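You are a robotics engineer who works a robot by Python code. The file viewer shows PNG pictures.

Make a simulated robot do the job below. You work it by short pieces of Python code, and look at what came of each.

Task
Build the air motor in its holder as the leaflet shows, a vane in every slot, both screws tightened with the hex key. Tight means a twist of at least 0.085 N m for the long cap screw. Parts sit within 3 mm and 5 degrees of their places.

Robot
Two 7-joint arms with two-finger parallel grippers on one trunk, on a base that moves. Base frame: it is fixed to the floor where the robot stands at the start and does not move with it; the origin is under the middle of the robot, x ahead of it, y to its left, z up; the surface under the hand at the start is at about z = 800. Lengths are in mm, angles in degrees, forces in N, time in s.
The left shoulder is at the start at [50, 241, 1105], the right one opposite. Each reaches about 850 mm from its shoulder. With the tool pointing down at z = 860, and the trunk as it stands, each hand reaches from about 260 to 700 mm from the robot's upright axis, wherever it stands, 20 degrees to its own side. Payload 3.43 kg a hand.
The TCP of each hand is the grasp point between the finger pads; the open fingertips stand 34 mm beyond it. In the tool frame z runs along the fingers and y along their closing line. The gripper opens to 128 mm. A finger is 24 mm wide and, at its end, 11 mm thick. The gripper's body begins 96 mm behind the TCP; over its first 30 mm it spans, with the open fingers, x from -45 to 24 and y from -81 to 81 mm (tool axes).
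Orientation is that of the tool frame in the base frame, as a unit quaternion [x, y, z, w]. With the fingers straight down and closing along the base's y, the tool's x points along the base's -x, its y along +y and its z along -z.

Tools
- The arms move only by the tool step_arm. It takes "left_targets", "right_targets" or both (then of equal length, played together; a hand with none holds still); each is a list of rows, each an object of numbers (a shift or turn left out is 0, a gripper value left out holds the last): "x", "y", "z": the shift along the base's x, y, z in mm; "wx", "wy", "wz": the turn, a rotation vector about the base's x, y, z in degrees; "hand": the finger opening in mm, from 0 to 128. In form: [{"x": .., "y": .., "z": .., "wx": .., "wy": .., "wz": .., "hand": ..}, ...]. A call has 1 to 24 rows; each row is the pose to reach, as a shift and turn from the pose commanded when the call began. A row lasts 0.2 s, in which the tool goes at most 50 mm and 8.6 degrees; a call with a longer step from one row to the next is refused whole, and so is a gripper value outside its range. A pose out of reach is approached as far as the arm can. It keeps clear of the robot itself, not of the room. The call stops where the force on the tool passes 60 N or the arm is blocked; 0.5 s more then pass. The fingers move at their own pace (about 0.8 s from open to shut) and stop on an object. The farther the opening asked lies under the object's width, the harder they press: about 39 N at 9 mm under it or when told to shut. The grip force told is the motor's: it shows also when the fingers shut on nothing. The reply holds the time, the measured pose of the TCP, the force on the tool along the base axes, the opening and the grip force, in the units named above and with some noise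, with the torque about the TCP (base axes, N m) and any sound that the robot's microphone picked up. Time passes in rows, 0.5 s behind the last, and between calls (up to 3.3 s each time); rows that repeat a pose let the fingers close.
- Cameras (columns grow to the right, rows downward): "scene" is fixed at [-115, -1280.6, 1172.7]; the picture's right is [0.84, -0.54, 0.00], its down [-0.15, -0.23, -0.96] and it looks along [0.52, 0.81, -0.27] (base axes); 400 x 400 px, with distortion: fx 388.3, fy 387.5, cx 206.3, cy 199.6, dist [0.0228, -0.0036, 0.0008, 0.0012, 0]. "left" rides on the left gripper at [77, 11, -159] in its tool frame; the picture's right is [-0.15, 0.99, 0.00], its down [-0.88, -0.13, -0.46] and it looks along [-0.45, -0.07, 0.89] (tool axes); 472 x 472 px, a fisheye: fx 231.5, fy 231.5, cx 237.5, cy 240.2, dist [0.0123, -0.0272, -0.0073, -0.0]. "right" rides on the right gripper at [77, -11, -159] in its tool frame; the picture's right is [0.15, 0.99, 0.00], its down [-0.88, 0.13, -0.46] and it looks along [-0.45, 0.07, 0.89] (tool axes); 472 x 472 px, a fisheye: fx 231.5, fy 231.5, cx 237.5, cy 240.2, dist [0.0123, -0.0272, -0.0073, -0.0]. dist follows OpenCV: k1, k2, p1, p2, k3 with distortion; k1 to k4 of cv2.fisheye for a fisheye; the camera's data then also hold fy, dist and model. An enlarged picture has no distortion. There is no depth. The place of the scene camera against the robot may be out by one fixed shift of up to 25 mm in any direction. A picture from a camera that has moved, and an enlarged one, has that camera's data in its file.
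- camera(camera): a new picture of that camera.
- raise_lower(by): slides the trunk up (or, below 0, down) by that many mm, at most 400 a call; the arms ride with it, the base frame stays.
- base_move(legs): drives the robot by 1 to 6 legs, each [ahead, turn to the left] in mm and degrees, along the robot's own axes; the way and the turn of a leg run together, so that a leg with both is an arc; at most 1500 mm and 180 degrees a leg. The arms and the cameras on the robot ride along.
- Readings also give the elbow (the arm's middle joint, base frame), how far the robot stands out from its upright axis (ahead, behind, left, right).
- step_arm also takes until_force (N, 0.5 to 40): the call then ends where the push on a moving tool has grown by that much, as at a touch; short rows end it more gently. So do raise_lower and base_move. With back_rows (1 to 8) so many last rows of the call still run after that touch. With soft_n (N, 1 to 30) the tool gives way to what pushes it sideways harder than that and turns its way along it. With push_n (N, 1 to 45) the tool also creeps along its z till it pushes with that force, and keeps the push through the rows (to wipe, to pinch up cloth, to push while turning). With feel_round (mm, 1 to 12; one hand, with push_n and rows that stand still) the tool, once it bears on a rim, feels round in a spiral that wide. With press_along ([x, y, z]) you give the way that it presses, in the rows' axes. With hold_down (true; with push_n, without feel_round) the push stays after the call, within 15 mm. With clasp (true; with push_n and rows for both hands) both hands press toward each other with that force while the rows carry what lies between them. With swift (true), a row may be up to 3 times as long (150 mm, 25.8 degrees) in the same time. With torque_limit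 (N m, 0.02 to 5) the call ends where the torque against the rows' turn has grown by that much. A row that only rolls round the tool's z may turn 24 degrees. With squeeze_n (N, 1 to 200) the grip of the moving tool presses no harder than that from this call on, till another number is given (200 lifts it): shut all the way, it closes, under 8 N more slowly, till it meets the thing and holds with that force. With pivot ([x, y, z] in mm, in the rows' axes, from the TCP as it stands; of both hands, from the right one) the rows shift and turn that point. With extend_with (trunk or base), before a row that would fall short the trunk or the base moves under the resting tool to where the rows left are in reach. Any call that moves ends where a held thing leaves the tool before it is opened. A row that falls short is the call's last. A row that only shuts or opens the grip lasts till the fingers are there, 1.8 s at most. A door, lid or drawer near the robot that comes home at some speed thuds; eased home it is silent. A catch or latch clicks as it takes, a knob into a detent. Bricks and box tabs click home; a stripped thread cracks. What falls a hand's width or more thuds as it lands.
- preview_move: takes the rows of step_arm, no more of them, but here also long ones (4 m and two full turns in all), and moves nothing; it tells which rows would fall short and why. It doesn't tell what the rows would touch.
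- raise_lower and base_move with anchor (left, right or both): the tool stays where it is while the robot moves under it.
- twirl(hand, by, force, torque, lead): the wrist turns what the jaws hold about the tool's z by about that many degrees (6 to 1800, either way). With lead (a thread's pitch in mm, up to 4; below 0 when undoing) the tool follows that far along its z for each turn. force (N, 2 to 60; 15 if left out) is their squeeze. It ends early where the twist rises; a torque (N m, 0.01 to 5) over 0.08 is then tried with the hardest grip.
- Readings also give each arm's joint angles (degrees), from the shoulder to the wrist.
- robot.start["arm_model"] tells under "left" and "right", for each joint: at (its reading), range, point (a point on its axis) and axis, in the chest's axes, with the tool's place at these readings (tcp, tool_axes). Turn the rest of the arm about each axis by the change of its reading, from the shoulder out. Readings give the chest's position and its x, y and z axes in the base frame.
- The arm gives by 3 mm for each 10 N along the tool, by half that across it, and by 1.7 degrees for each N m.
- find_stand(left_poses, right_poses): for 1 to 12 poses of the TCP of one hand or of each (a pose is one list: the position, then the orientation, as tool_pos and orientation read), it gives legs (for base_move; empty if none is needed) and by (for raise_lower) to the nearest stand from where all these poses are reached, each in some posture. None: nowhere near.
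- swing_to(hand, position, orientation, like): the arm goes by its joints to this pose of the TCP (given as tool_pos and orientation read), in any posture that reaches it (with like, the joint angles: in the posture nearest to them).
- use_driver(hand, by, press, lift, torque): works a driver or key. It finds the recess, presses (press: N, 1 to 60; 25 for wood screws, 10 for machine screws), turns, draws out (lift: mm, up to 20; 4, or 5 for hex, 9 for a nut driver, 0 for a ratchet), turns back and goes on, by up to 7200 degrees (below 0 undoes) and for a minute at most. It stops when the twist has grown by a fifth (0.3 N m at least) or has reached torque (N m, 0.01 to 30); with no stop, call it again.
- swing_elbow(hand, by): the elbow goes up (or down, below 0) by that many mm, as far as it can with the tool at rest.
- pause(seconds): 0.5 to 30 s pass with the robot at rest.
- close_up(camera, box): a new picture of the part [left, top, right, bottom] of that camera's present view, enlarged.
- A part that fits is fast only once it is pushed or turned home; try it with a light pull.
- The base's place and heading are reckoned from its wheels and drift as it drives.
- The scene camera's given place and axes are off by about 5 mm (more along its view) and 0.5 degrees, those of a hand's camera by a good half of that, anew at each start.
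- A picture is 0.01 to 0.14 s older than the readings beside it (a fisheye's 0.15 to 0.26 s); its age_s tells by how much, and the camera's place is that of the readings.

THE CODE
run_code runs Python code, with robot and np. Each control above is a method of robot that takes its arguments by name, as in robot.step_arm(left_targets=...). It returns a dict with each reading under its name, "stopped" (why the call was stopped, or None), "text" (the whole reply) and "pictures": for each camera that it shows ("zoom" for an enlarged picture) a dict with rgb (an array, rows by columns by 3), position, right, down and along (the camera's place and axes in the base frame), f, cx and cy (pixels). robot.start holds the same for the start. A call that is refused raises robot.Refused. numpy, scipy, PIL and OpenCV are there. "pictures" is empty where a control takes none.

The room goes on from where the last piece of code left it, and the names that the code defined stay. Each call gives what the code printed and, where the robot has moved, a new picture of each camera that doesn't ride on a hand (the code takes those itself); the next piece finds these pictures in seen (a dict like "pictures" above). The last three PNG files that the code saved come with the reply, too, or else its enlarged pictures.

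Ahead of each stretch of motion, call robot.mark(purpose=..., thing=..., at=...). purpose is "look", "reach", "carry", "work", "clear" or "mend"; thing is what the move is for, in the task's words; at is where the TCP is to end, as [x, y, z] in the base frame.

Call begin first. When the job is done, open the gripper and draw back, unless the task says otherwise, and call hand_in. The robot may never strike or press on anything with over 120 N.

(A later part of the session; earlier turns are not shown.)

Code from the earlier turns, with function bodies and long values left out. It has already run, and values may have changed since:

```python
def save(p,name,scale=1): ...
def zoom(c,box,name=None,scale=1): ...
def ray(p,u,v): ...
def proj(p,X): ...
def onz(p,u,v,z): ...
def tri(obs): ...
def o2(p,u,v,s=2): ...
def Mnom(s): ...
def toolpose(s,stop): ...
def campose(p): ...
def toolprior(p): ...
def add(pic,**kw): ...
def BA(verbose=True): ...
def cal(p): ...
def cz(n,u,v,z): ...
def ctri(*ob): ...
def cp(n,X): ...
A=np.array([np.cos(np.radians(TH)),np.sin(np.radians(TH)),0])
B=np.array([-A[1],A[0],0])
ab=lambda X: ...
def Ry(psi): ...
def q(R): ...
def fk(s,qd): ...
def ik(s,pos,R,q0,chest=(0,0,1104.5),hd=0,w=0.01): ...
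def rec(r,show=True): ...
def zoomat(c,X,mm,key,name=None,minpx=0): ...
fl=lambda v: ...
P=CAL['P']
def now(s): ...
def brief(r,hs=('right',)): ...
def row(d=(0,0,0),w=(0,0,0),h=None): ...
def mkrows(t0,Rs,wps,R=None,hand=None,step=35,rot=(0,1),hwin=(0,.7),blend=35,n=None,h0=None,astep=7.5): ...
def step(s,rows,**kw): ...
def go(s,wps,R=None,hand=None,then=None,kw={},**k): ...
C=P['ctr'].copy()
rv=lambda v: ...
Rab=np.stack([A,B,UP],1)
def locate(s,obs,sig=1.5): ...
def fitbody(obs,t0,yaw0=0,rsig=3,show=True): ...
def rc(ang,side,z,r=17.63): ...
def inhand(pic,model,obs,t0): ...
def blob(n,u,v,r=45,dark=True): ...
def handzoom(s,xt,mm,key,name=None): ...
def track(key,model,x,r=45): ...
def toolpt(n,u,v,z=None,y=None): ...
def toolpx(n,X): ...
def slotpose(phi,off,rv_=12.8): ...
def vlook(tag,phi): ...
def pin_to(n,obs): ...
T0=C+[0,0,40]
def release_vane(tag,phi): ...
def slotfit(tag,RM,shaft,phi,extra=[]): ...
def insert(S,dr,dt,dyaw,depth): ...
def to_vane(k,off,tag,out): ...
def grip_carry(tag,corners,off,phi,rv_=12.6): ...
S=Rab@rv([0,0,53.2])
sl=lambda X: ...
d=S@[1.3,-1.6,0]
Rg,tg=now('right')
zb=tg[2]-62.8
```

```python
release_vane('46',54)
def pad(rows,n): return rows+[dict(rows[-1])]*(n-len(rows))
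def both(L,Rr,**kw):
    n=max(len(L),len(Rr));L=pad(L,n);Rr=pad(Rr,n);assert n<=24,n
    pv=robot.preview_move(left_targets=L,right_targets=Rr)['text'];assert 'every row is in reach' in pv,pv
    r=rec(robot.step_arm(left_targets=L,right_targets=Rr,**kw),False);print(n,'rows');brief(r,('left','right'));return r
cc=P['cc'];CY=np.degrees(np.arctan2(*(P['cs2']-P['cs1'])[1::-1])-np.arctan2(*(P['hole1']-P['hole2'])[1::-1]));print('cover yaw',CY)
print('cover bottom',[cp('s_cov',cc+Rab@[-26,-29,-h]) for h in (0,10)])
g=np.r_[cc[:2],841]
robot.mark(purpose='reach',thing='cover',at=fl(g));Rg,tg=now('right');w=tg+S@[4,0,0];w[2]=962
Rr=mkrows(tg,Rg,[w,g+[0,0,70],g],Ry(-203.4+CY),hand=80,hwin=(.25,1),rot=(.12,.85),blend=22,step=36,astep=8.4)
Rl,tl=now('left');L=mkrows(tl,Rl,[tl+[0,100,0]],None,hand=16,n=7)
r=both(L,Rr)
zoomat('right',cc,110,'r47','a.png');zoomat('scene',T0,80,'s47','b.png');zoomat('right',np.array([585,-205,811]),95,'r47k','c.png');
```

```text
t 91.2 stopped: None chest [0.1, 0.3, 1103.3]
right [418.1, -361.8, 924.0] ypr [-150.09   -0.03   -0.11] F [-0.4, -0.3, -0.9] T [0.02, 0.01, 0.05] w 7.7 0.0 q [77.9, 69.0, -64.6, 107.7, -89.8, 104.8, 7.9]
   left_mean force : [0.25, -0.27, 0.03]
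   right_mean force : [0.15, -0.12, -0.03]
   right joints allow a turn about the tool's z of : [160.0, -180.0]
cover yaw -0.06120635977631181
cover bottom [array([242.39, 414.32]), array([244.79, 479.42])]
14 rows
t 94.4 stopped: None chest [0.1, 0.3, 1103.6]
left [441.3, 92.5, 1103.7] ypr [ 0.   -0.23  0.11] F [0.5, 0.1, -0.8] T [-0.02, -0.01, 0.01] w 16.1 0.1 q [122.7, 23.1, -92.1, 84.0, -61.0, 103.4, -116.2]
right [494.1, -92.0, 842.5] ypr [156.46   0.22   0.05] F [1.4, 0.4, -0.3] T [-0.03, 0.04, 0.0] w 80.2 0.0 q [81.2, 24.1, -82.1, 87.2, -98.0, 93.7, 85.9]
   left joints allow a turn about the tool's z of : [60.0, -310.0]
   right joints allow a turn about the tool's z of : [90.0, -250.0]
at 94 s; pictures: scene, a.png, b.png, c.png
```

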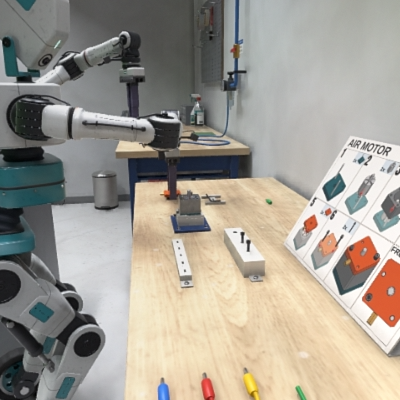

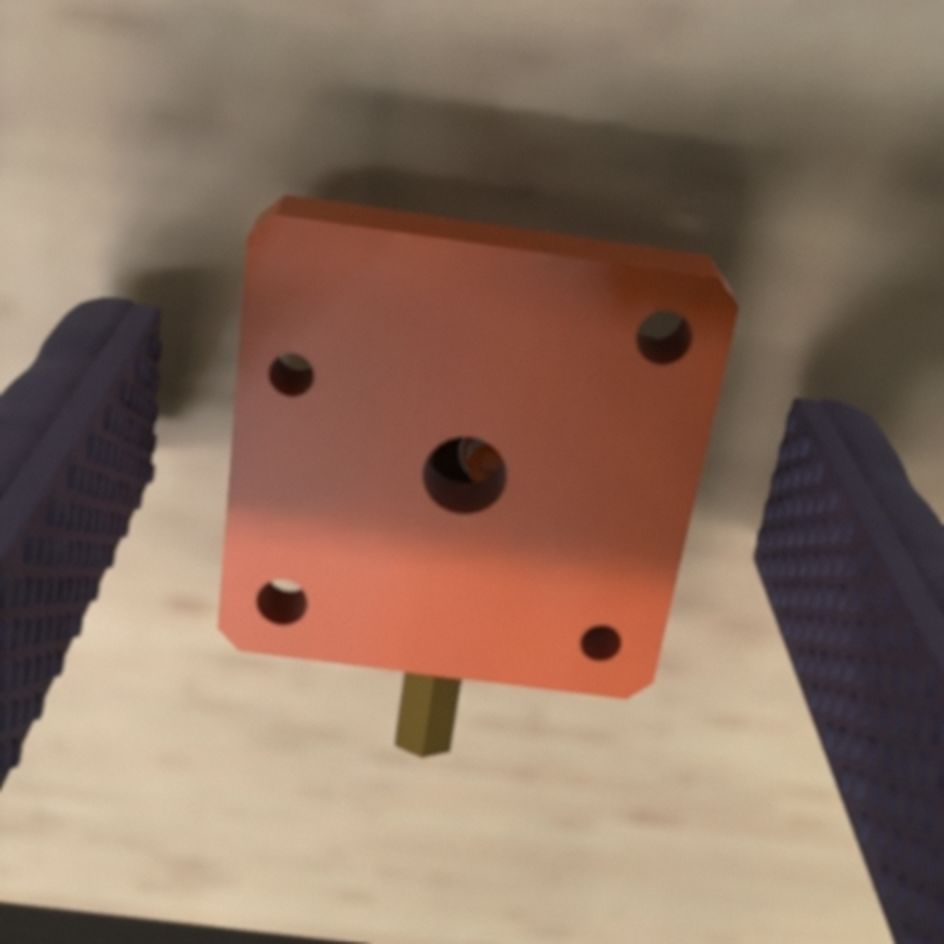

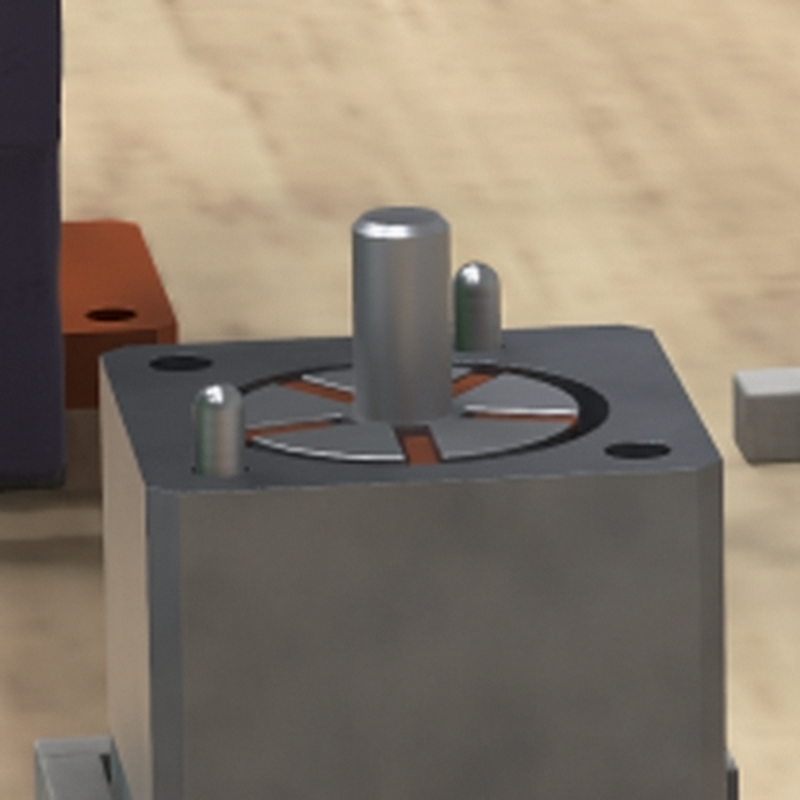

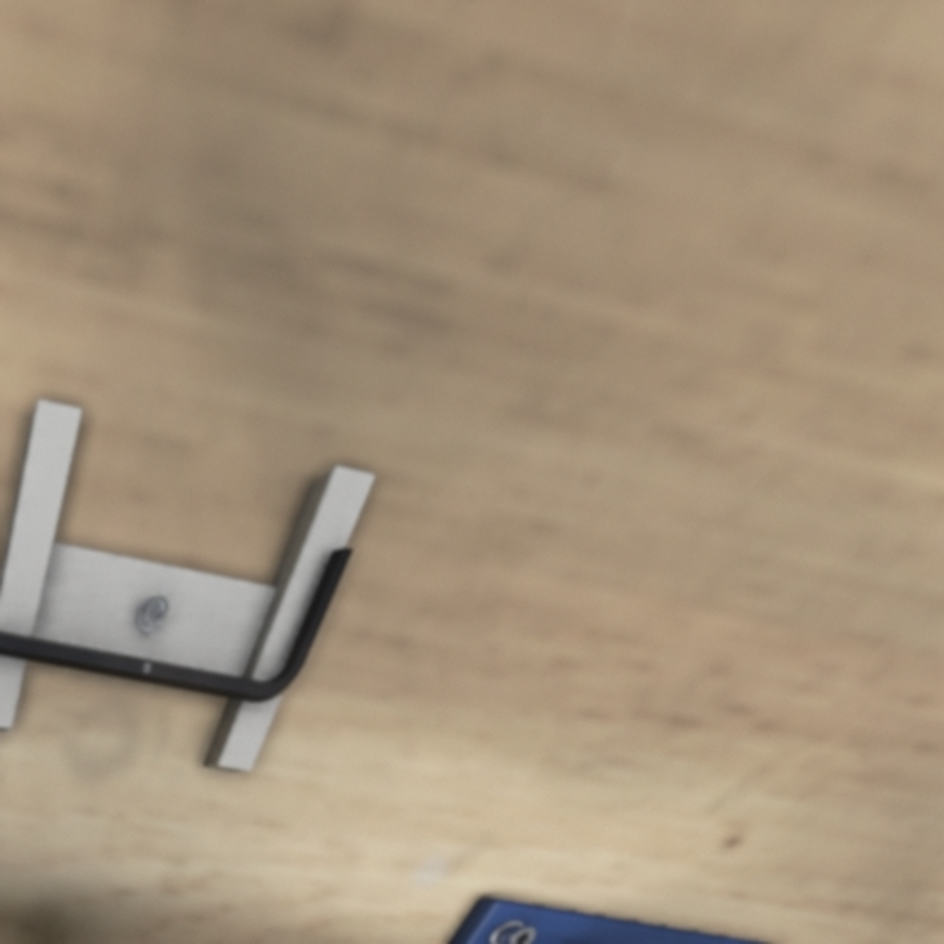

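```python
co=dict(cc=blob('r47',465,475,55),cpA=blob('r47',600,643,30),cpB=(291.5,374),cs1=(282,602),cs2=(664,337));print(co)
locate('right',[('r47',k,*v) for k,v in co.items()])
Rg,tg=now('right');print(Rg.T@(cc-tg))
zoomat('right',Rab@[622,50,811],75,'r47k','a.png');zoomat('right',Rab@[610,85,811],30,'r47t','b.png');zoomat('left',Rab@[622,50,811],110,'l47k','c.png');
```

```text
{'cc': array([464.59, 475.09]), 'cpA': array([600.43, 642.69]), 'cpB': (291.5, 374), 'cs1': (282, 602), 'cs2': (664, 337)}
locate right [-1.4  -0.38  0.52 -0.    0.01 -0.  ] res [ 0.56  0.02  0.36  0.25  0.33  0.42 -0.48  0.18  0.05  0.63] tcp [493.35 -92.33 842.98]
[-0.08 -0.54 21.29]
at 94 s; pictures: a.png, b.png, c.png
```

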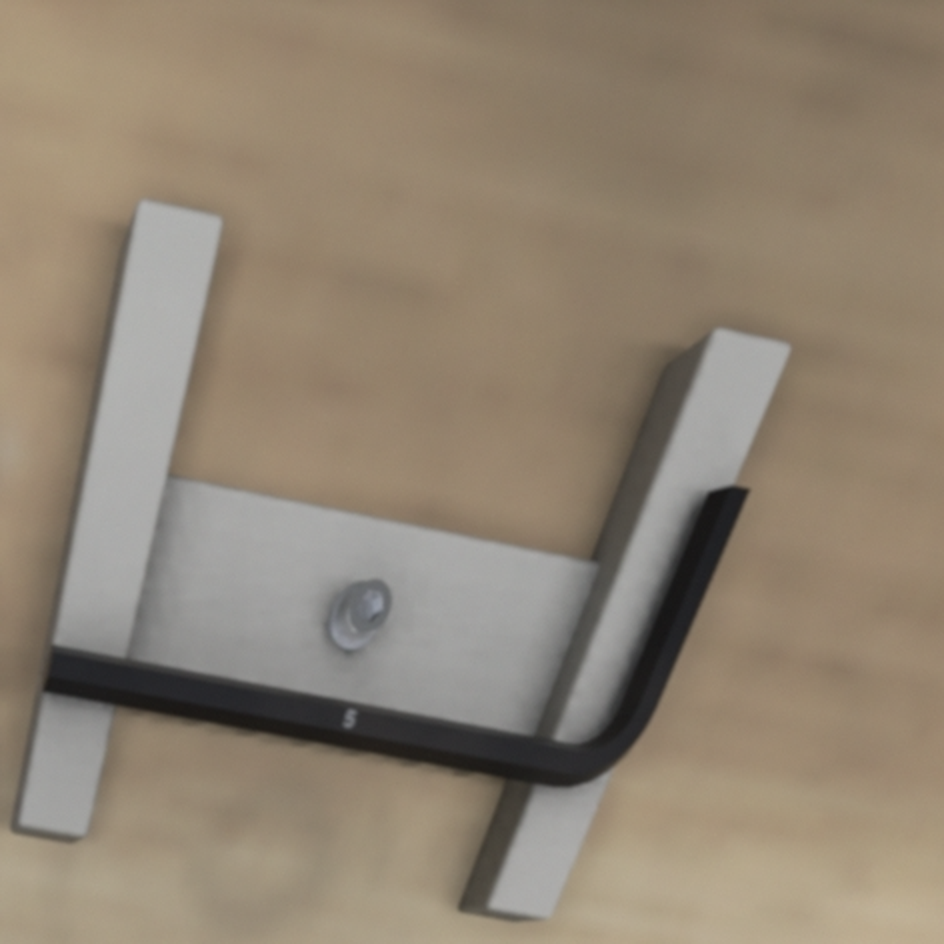

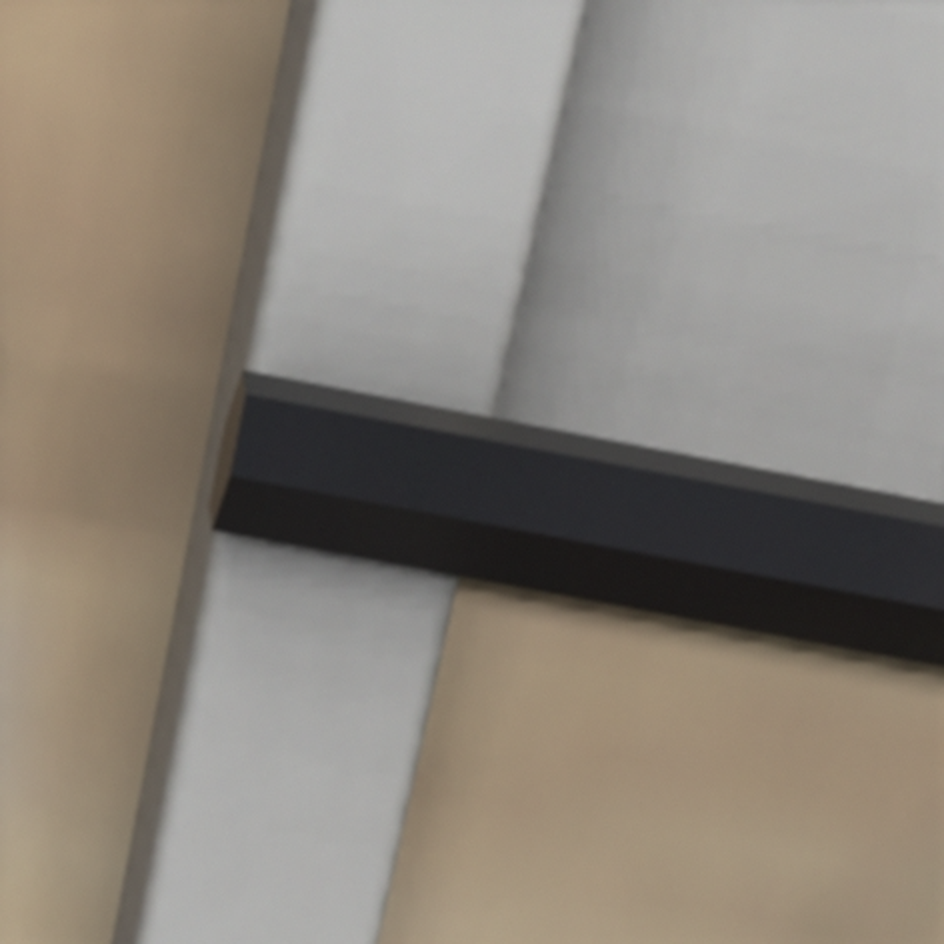

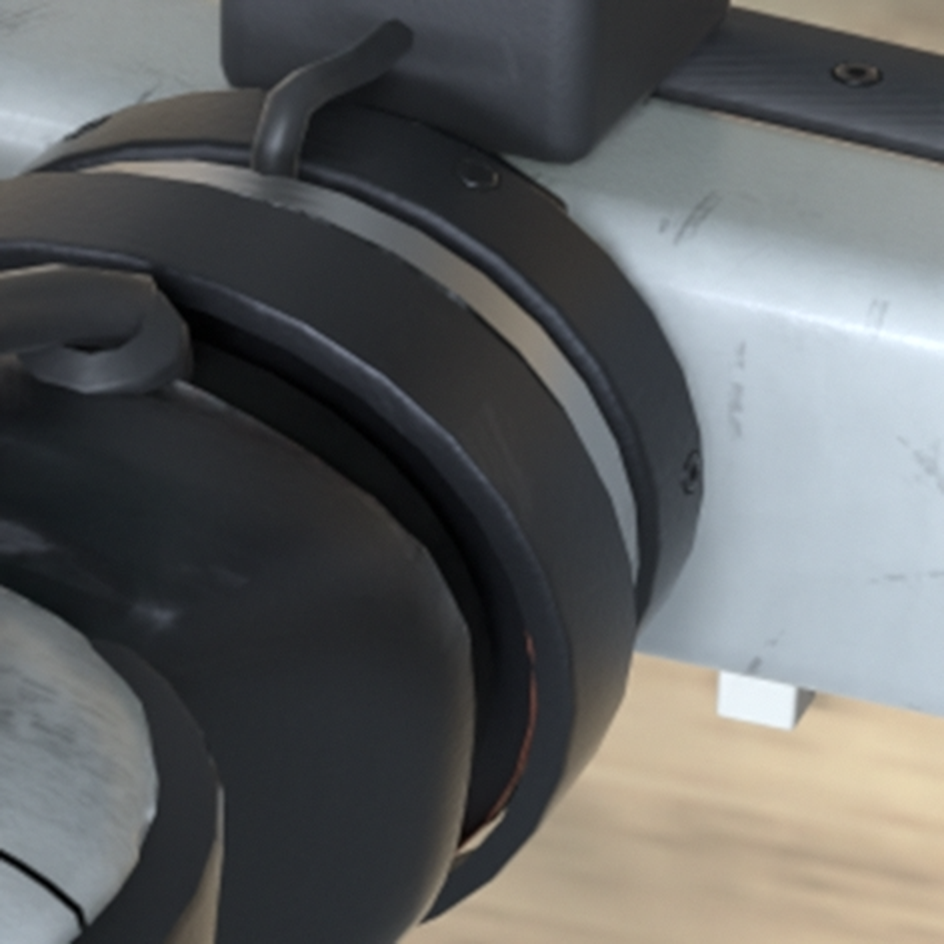

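```python
e=Rg@[0,-.3,0]+[0,0,4.6]
step('right',[row(e),row(e,h=0)])
robot.mark(purpose='carry',thing='cover',at=fl([C[0],C[1],917]))
CM={'cc':[0,0,0],'cs1':[-21,-21,0],'cs2':[21,21,0],'cpA':[21,-21,0],'cpB':[-22.5,10,0]}  # turned a quarter, as the hand now closes along b
step('right',[row([0,0,z]) for z in (1.5,5,11,16)])
handzoom('right',[0,0,25],95,'r49','a.png');zoomat('scene',cc+[0,0,10],110,'s49','b.png')
for k in CM: print(k,toolpx('r49',np.array([0,-.2,25])+Ry(-90).T@CM[k]))
```

```text
t 95.8 stopped: None chest [0.1, 0.3, 1103.6]
right [494.2, -92.7, 848.0] ypr [156.46   0.22   0.05] F [-1.6, 0.0, -0.4] T [-0.01, 0.04, -0.02] w 57.8 39.3 q [81.6, 24.0, -81.8, 87.2, -97.7, 94.2, 85.9]
   right joints allow a turn about the tool's z of : [90.0, -250.0]
t 97.1 stopped: None chest [0.2, 0.3, 1103.5]
right [494.8, -93.2, 861.8] ypr [156.46   0.22   0.05] F [-0.1, -0.5, -1.6] T [-0.03, -0.01, -0.01] w 57.8 39.0 q [83.0, 23.9, -81.0, 87.2, -96.5, 95.7, 86.1]
   right joints allow a turn about the tool's z of : [80.0, -250.0]
cc [471.01 487.49]
cs1 [256.21 635.68]
cs2 [703.99 326.76]
cpA [628.47 684.7 ]
cpB [269.58 368.57]
at 97 s; pictures: scene, a.png, b.png
```

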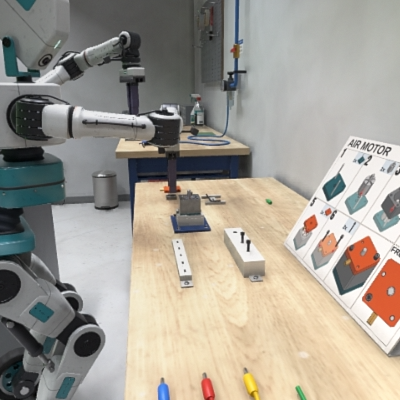

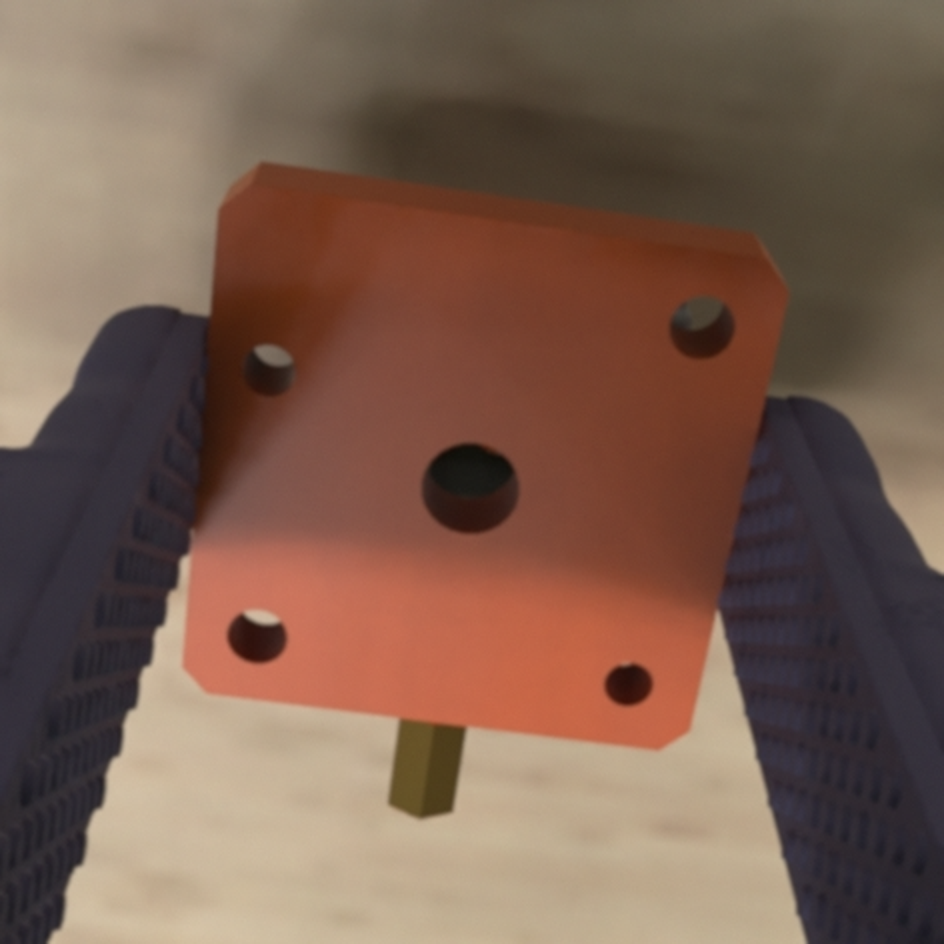

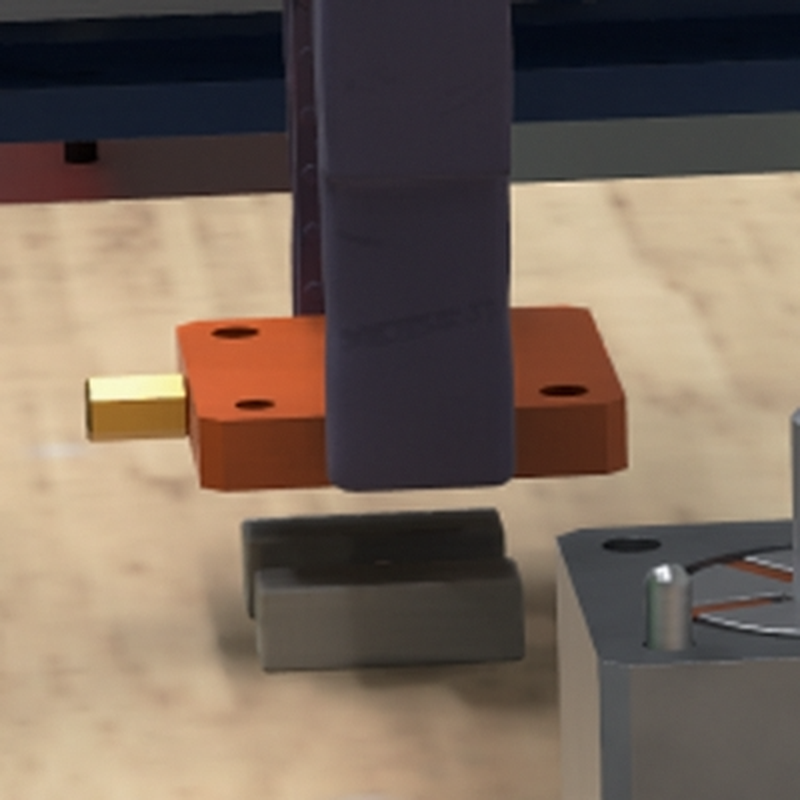

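```python
xc=inhand('r49',CM,dict(cc=(470,488),cs1=(257,636),cs2=(702,327),cpA=(628,684),cpB=(269,370)),[0,0,25])
w1=C+75*B-7*A;w1[2]=960
r=go('right',[w1,[C[0],C[1],960],[C[0],C[1],944]],Ry(-203.4),step=22,blend=25)
zoomat('right',T0+[0,0,20],125,'r50','a.png');zoomat('scene',T0+[0,0,15],100,'s50','b.png');zoomat('left',T0+[0,0,15],80,'l50','c.png');
```

```text
in tool [-0.29 -0.24 25.58 -0.06  0.05 -0.2 ] res [ 0.24 -0.12 -0.2   0.1  -0.13  0.03  0.02 -0.02  0.07  0.01 -0.12  0.1 ]
20 rows
t 101.3 stopped: None chest [0.0, 0.2, 1103.9]
right [400.4, -371.4, 942.4] ypr [156.57  -0.18  -0.27] F [0.3, -0.1, -0.7] T [-0.02, -0.01, 0.03] w 57.8 39.0 q [86.7, 73.2, -72.0, 110.5, -85.9, 104.2, 61.2]
   right joints allow a turn about the tool's z of : [110.0, -230.0]
at 101 s; pictures: scene, a.png, b.png, c.png
```

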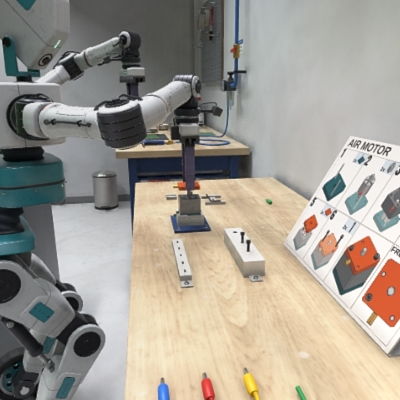

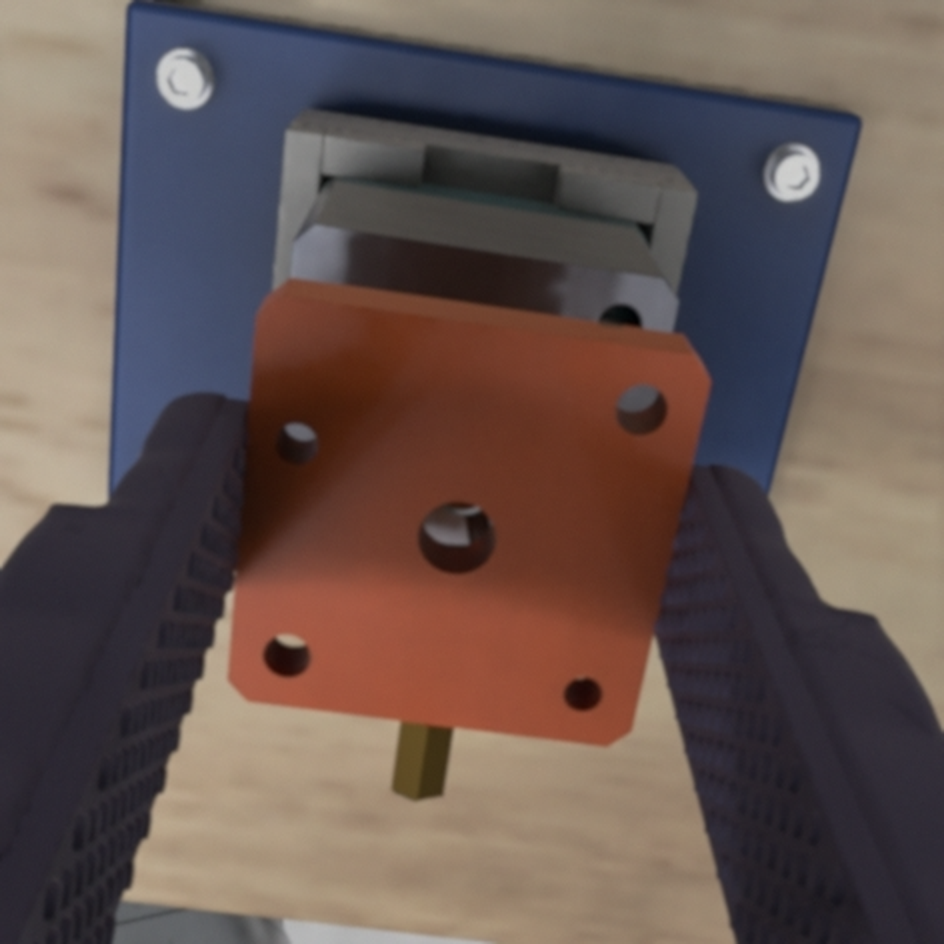

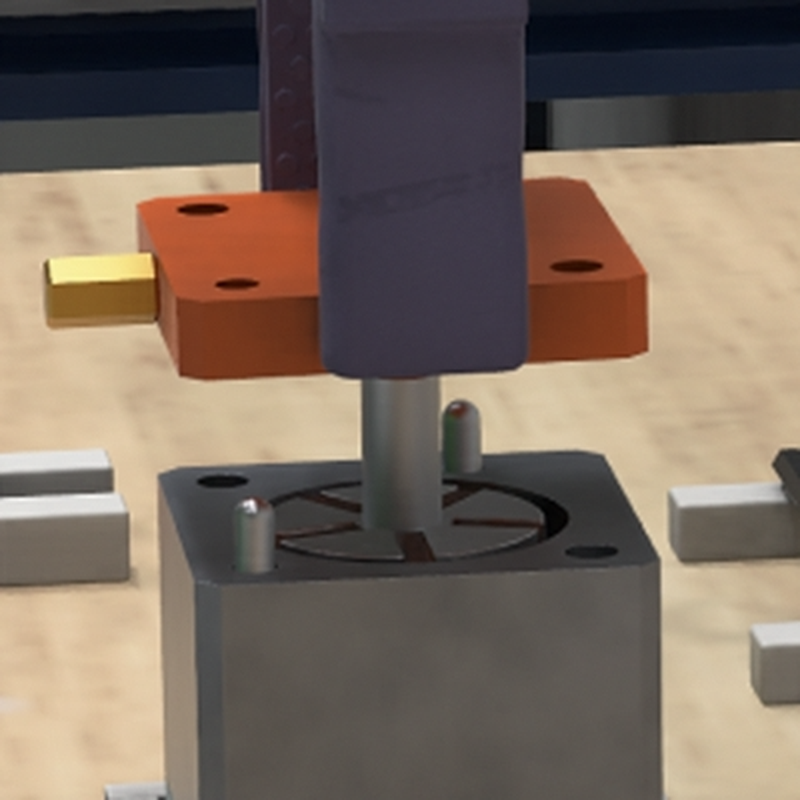

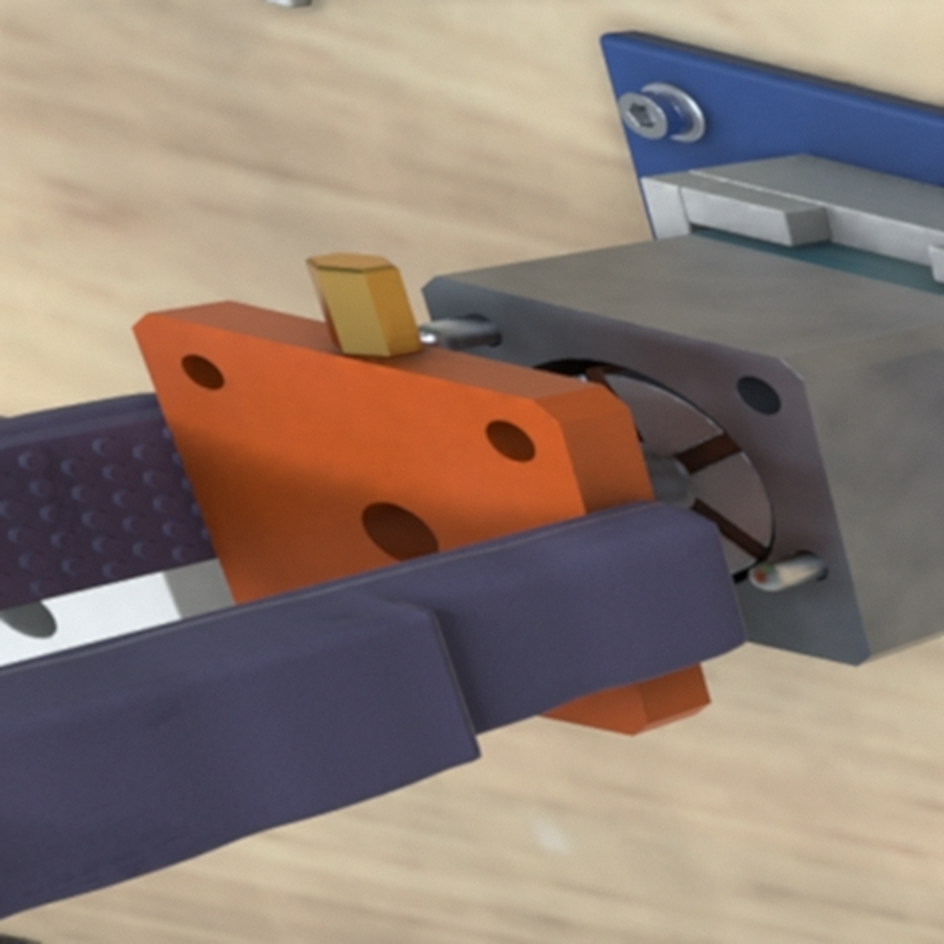

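```python
P['K4']=T0+Rab@[26,-29,0]
locate('right',[('r50','bolt4',183,80),('r50','bolt2',794,176),('r50','K2',315,226),('r50','K3',663,279),('r50','K4',678,301)],sig=2)
pin_to('s50',[('H1',(222,481)),('H2',(591,551))]);pin_to('l50',[('H1',(759,395))])
CW={'cc':[0,0,0],'cs1':[-21,21,0],'cs2':[21,-21,0],'cpA':[-21,-21,0],'cpB':[10,22.5,0]}
ob=[('r50',CW[k],*v) for k,v in dict(cc=(457,537),cs1=(287,655),cs2=(641,409),cpA=(582,694),cpB=(297,443)).items()]+[('s50',CW[k],*v) for k,v in dict(cs1=(203,208),cs2=(576,266),cpA=(237,284)).items()]+[('l50',CW[k],*v) for k,v in dict(cs1=(511,441),cpA=(203,372),cc=(400,531)).items()]
x=fitbody(ob,T0+[0,0,35]);x2=fitbody(ob[5:],T0+[0,0,35],rsig=.3)
Rg,tg=now('right');print(ab(tg+Rg@xc[:3]-T0))
```

```text
locate right [-1.62 -0.62  0.96 -0.01  0.08 -0.02] res [-4.58  1.65  4.49  3.89 -0.1  -0.31  1.12 -0.56  1.61  0.49] tcp [ 399.8  -371.21  943.78]
s50 shift [1.29 0.16] rest [ 0.46 -0.71 -0.46  0.71]
l50 shift [8.23 3.16] rest [0. 0.]
body offset a,b,z [-1.64  0.29  1.59] turn [0.02 0.2  0.28] sd [0.08 0.11 0.14 0.42 0.41 0.2 ] 
 res [ 2.22  0.08  2.16  1.41  2.38 -1.15  3.27 -0.59  1.77  0.53 -2.41 -4.51 -1.3  -1.2  -1.28 -4.61  2.34 -0.48  3.9   0.06  6.01  2.25]
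body offset a,b,z [-1.48 -0.67  1.41] turn [-0.09 -0.21 -0.02] sd [0.09 0.15 0.1  0.2  0.22 0.19] 
 res [ 0.42 -0.27  0.34  0.65 -0.07 -0.76 -0.6  -0.85  0.02 -1.47  0.82  1.36]
[-1.79  0.62 36.51]
at 101 s; pictures: none, as the robot has not moved
```

```python
d=1.3*A
r=step('right',[row(d+[0,0,-z]) for z in (1.5,3.5,5.5,7.5,10,13,16,18,20,22,24,25.5,26.5,27.5,28.5,29.5)],until_force=5)
zoomat('right',T0+[0,0,10],100,'r51','a.png');zoomat('scene',T0+[0,0,5],100,'s51','b.png');zoomat('left',T0+[0,0,5],80,'l51','c.png');
```

```text
t 105.0 stopped: stopped in row 16 (right hand): the force on the tool changed by as much as was asked; the commanded pose now lies on the row's line, as far along as the tool got chest [-0.1, 0.3, 1103.8]
right [402.4, -371.7, 917.1] ypr [156.46  -0.2   -0.16] F [0.5, -1.1, 0.1] T [0.0, 0.03, -0.04] w 57.8 38.8 q [83.5, 73.9, -73.2, 111.2, -88.1, 100.5, 60.7]
   right joints allow a turn about the tool's z of : [110.0, -230.0]
   stopped in row 16 (right hand) : the force on the tool changed by as much as was asked; the commanded pose now lies on the row's line, as far along as the tool got
at 105 s; pictures: scene, a.png, b.png, c.png
```

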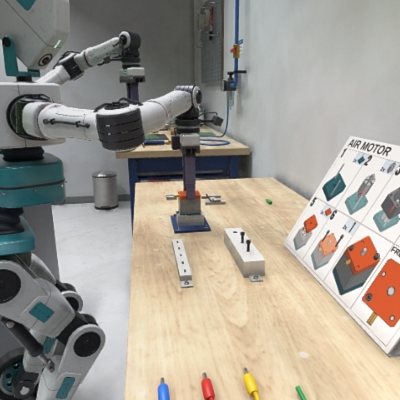

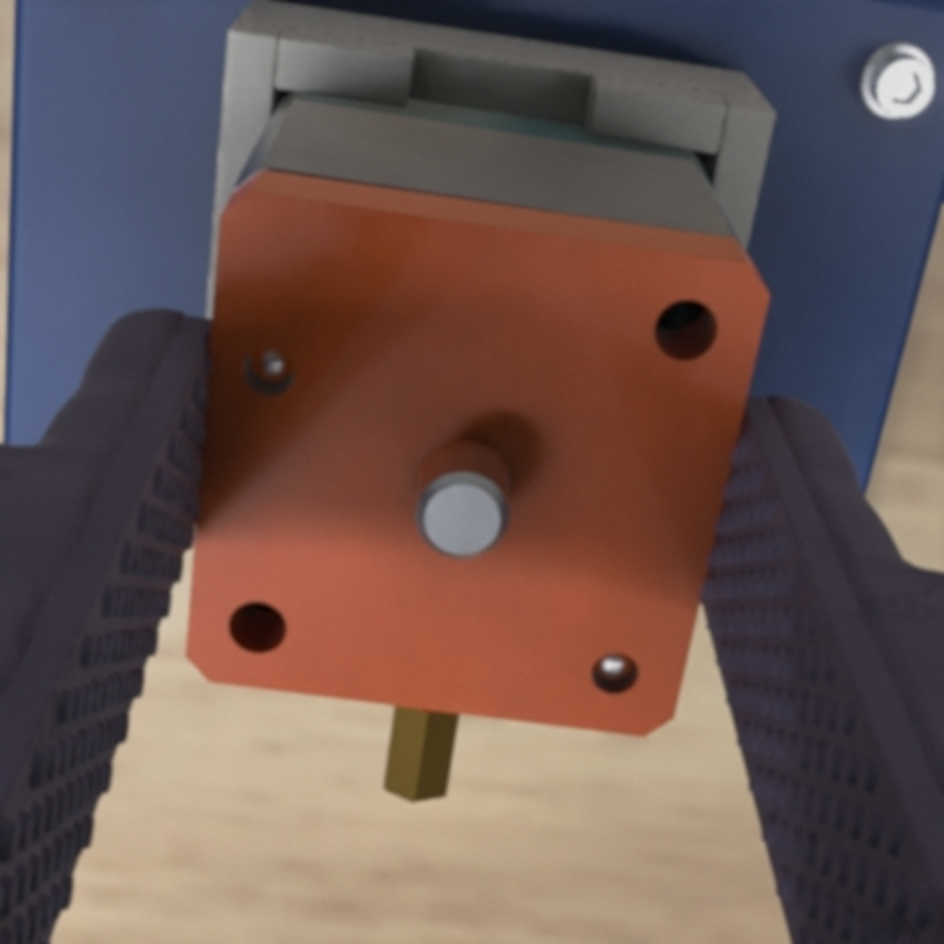

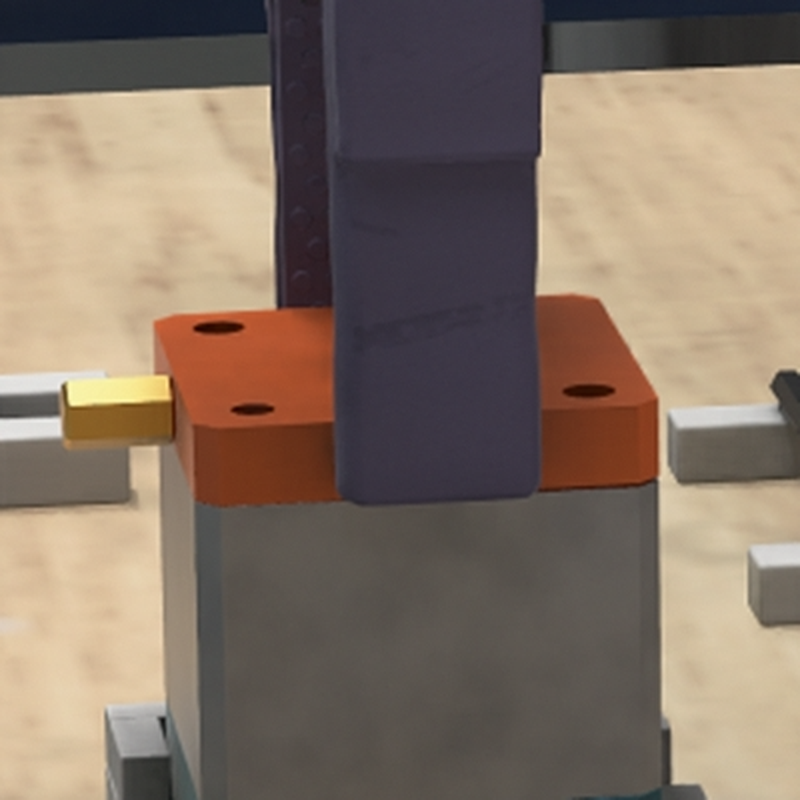

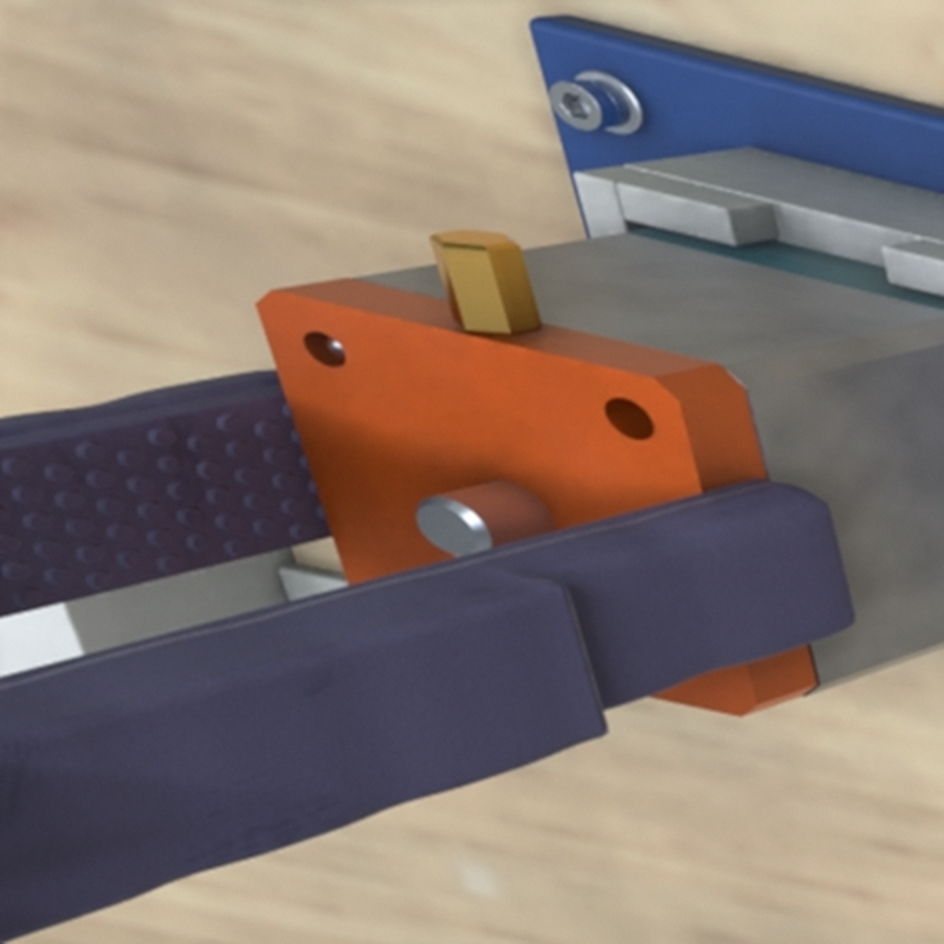

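```python
Rg,tg=now('right');robot.mark(purpose='clear',thing='cover',at=fl(tg))
step('right',[row(h=76)])
def to_screw(k,tag,up=955):
    g=P[k]+[0,0,34-7]
    robot.mark(purpose='reach',thing='long cap screw',at=fl(g));Rg,tg=now('right')
    go('right',[[tg[0],tg[1],up],g+[0,0,45],g],Ry(-203.4),hand=24,hwin=(.25,1),blend=20,step=34)
    zoomat('right',P[k],50,'r'+tag,'a.png');zoomat('scene',P[k],70,'s'+tag,'b.png');zoomat('left',T0+[0,0,5],80,'l'+tag,'c.png')
to_screw('scr1','53',965)
```

```text
t 105.8 stopped: None chest [-0.1, 0.3, 1103.9]
right [400.7, -371.4, 918.1] ypr [156.46  -0.2   -0.16] F [0.2, -0.7, 0.4] T [0.01, -0.05, -0.02] w 75.7 0.2 q [83.5, 74.0, -73.2, 111.4, -88.0, 100.4, 60.9]
   left_mean force : [-0.27, -0.04, 0.0]
   right_mean force : [0.98, -0.7, 0.33]
   right joints allow a turn about the tool's z of : [110.0, -230.0]
14 rows
t 108.9 stopped: None chest [-0.1, 0.3, 1103.9]
right [384.9, -638.5, 886.9] ypr [156.93   0.11   0.02] F [-0.3, 0.3, -0.6] T [-0.03, 0.03, 0.04] w 24.2 0.1 q [76.3, 84.3, -70.7, 70.9, -93.2, 95.0, 9.3]
   right joints allow a turn about the tool's z of : [160.0, -180.0]
at 109 s; pictures: scene, a.png, b.png, c.png
```

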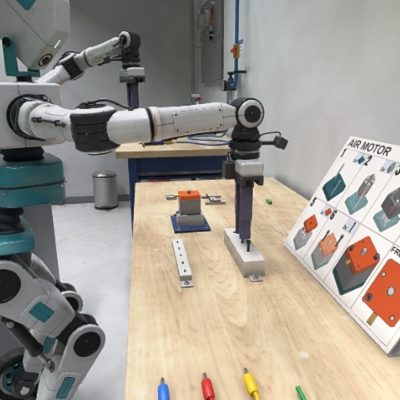

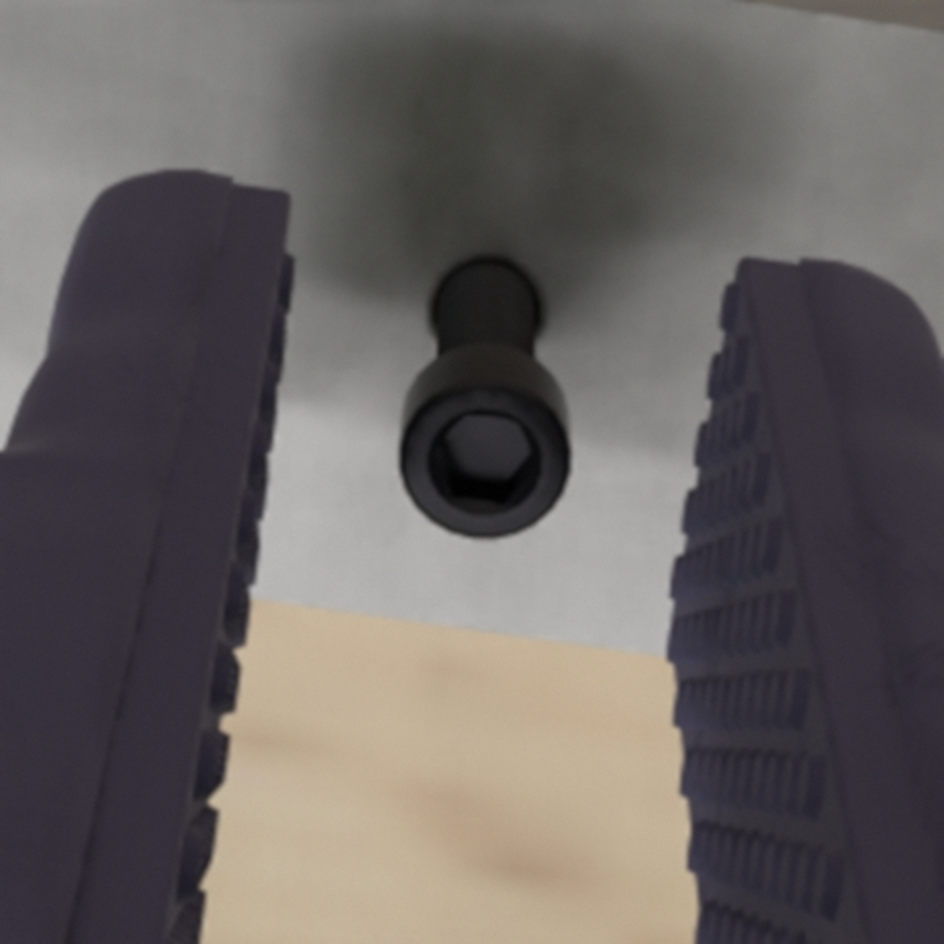

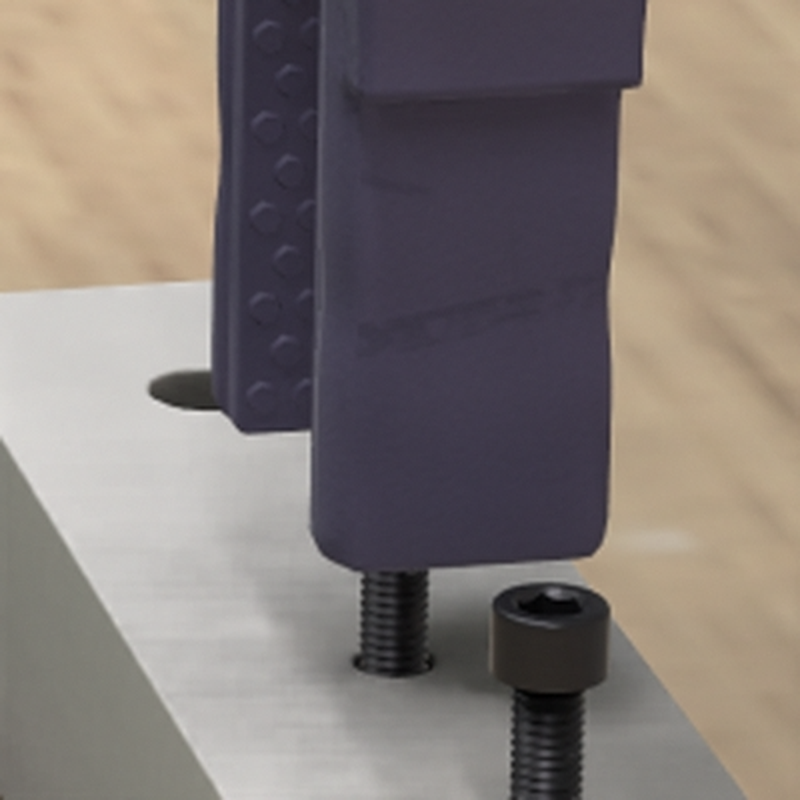

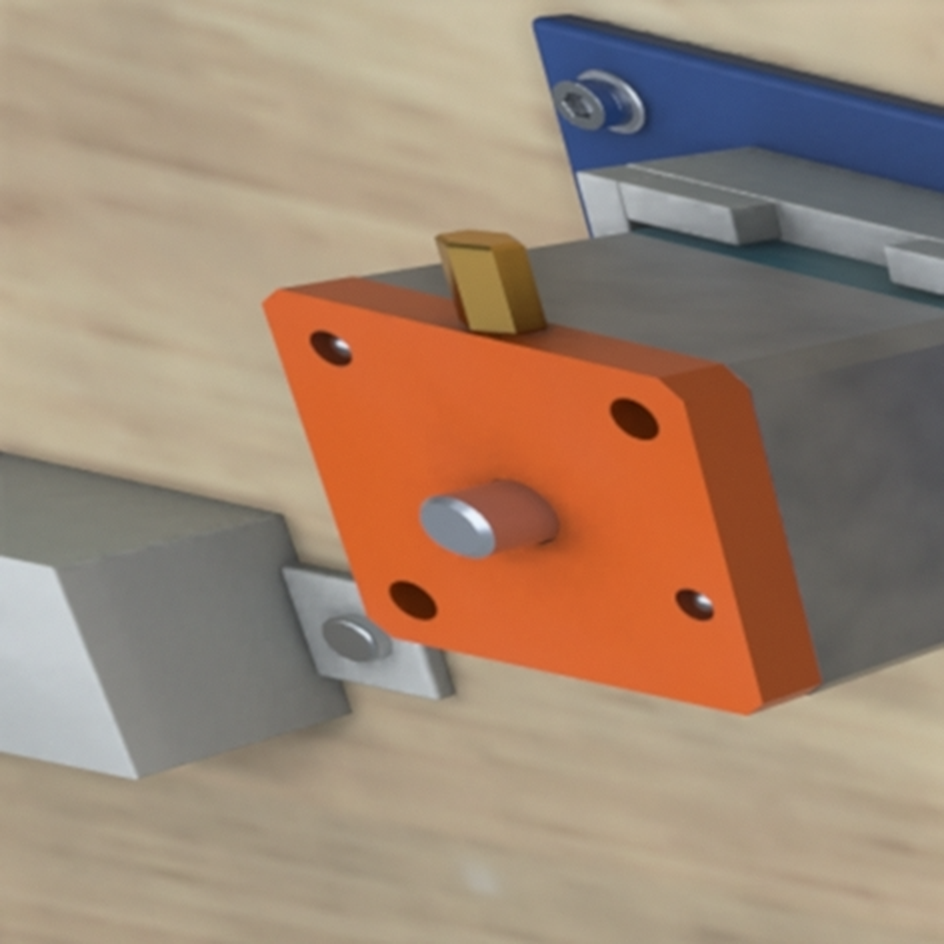

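```python
P['S1']=C+Rab@[-21,21,50];P['S2']=C+Rab@[21,-21,50];P['PA']=C+Rab@[-21,-21,50];P['PB']=C+Rab@[10,22.5,50]
def screw_carry(tag,uv,hole):
    Rg,tg=now('right');m=toolpt('r'+tag,*uv,tg[2]-860.3);print('head in tool',m)
    e=Rg@[m[0],m[1]+.2,0];big=np.linalg.norm(e)>.6
    step('right',([row(e)] if big else [])+[row(e if big else (0,0,0),h=0)])
    h=P[hole];robot.mark(purpose='carry',thing='long cap screw',at=fl([h[0],h[1],930]));Rg,tg=now('right')
    w=h-50*B+15*A;w[2]=1003
    go('right',[tg+[0,0,80],w,[h[0],h[1],1003],[h[0],h[1],988]],Ry(-203.4),blend=24,step=24)
def slook(tag,hole,h=4):
    zoomat('right',(P[hole]+C+[0,0,50])/2+[0,0,h],85,'r'+tag,'a.png');zoomat('scene',P[hole]+[0,0,h+5],90,'s'+tag,'b.png');zoomat('left',P[hole]+[0,0,h],60,'l'+tag,'c.png')
screw_carry('53',(485,463),'S1')
slook('55','S1')
```

```text
head in tool [-0.24 -0.18 27.38]
t 109.7 stopped: None chest [-0.1, 0.3, 1103.9]
right [384.8, -638.6, 886.9] ypr [156.93   0.14  -0.09] F [-0.3, -0.7, 0.7] T [0.0, -0.01, -0.01] w 8.6 39.0 q [76.3, 84.3, -70.7, 70.9, -93.2, 95.0, 9.3]
   left_mean force : [-0.15, 0.2, -0.2]
   right_mean force : [0.2, -0.34, 0.11]
   right joints allow a turn about the tool's z of : [160.0, -180.0]
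22 rows
t 114.4 stopped: None chest [-0.1, 0.4, 1104.3]
right [389.8, -343.5, 988.5] ypr [156.57   0.15   0.38] F [0.1, -0.7, 0.5] T [0.02, 0.0, 0.0] w 8.6 38.7 q [91.0, 69.5, -68.4, 111.8, -80.5, 110.7, 67.7]
   right joints allow a turn about the tool's z of : [100.0, -240.0]
at 114 s; pictures: scene, a.png, b.png, c.png
```

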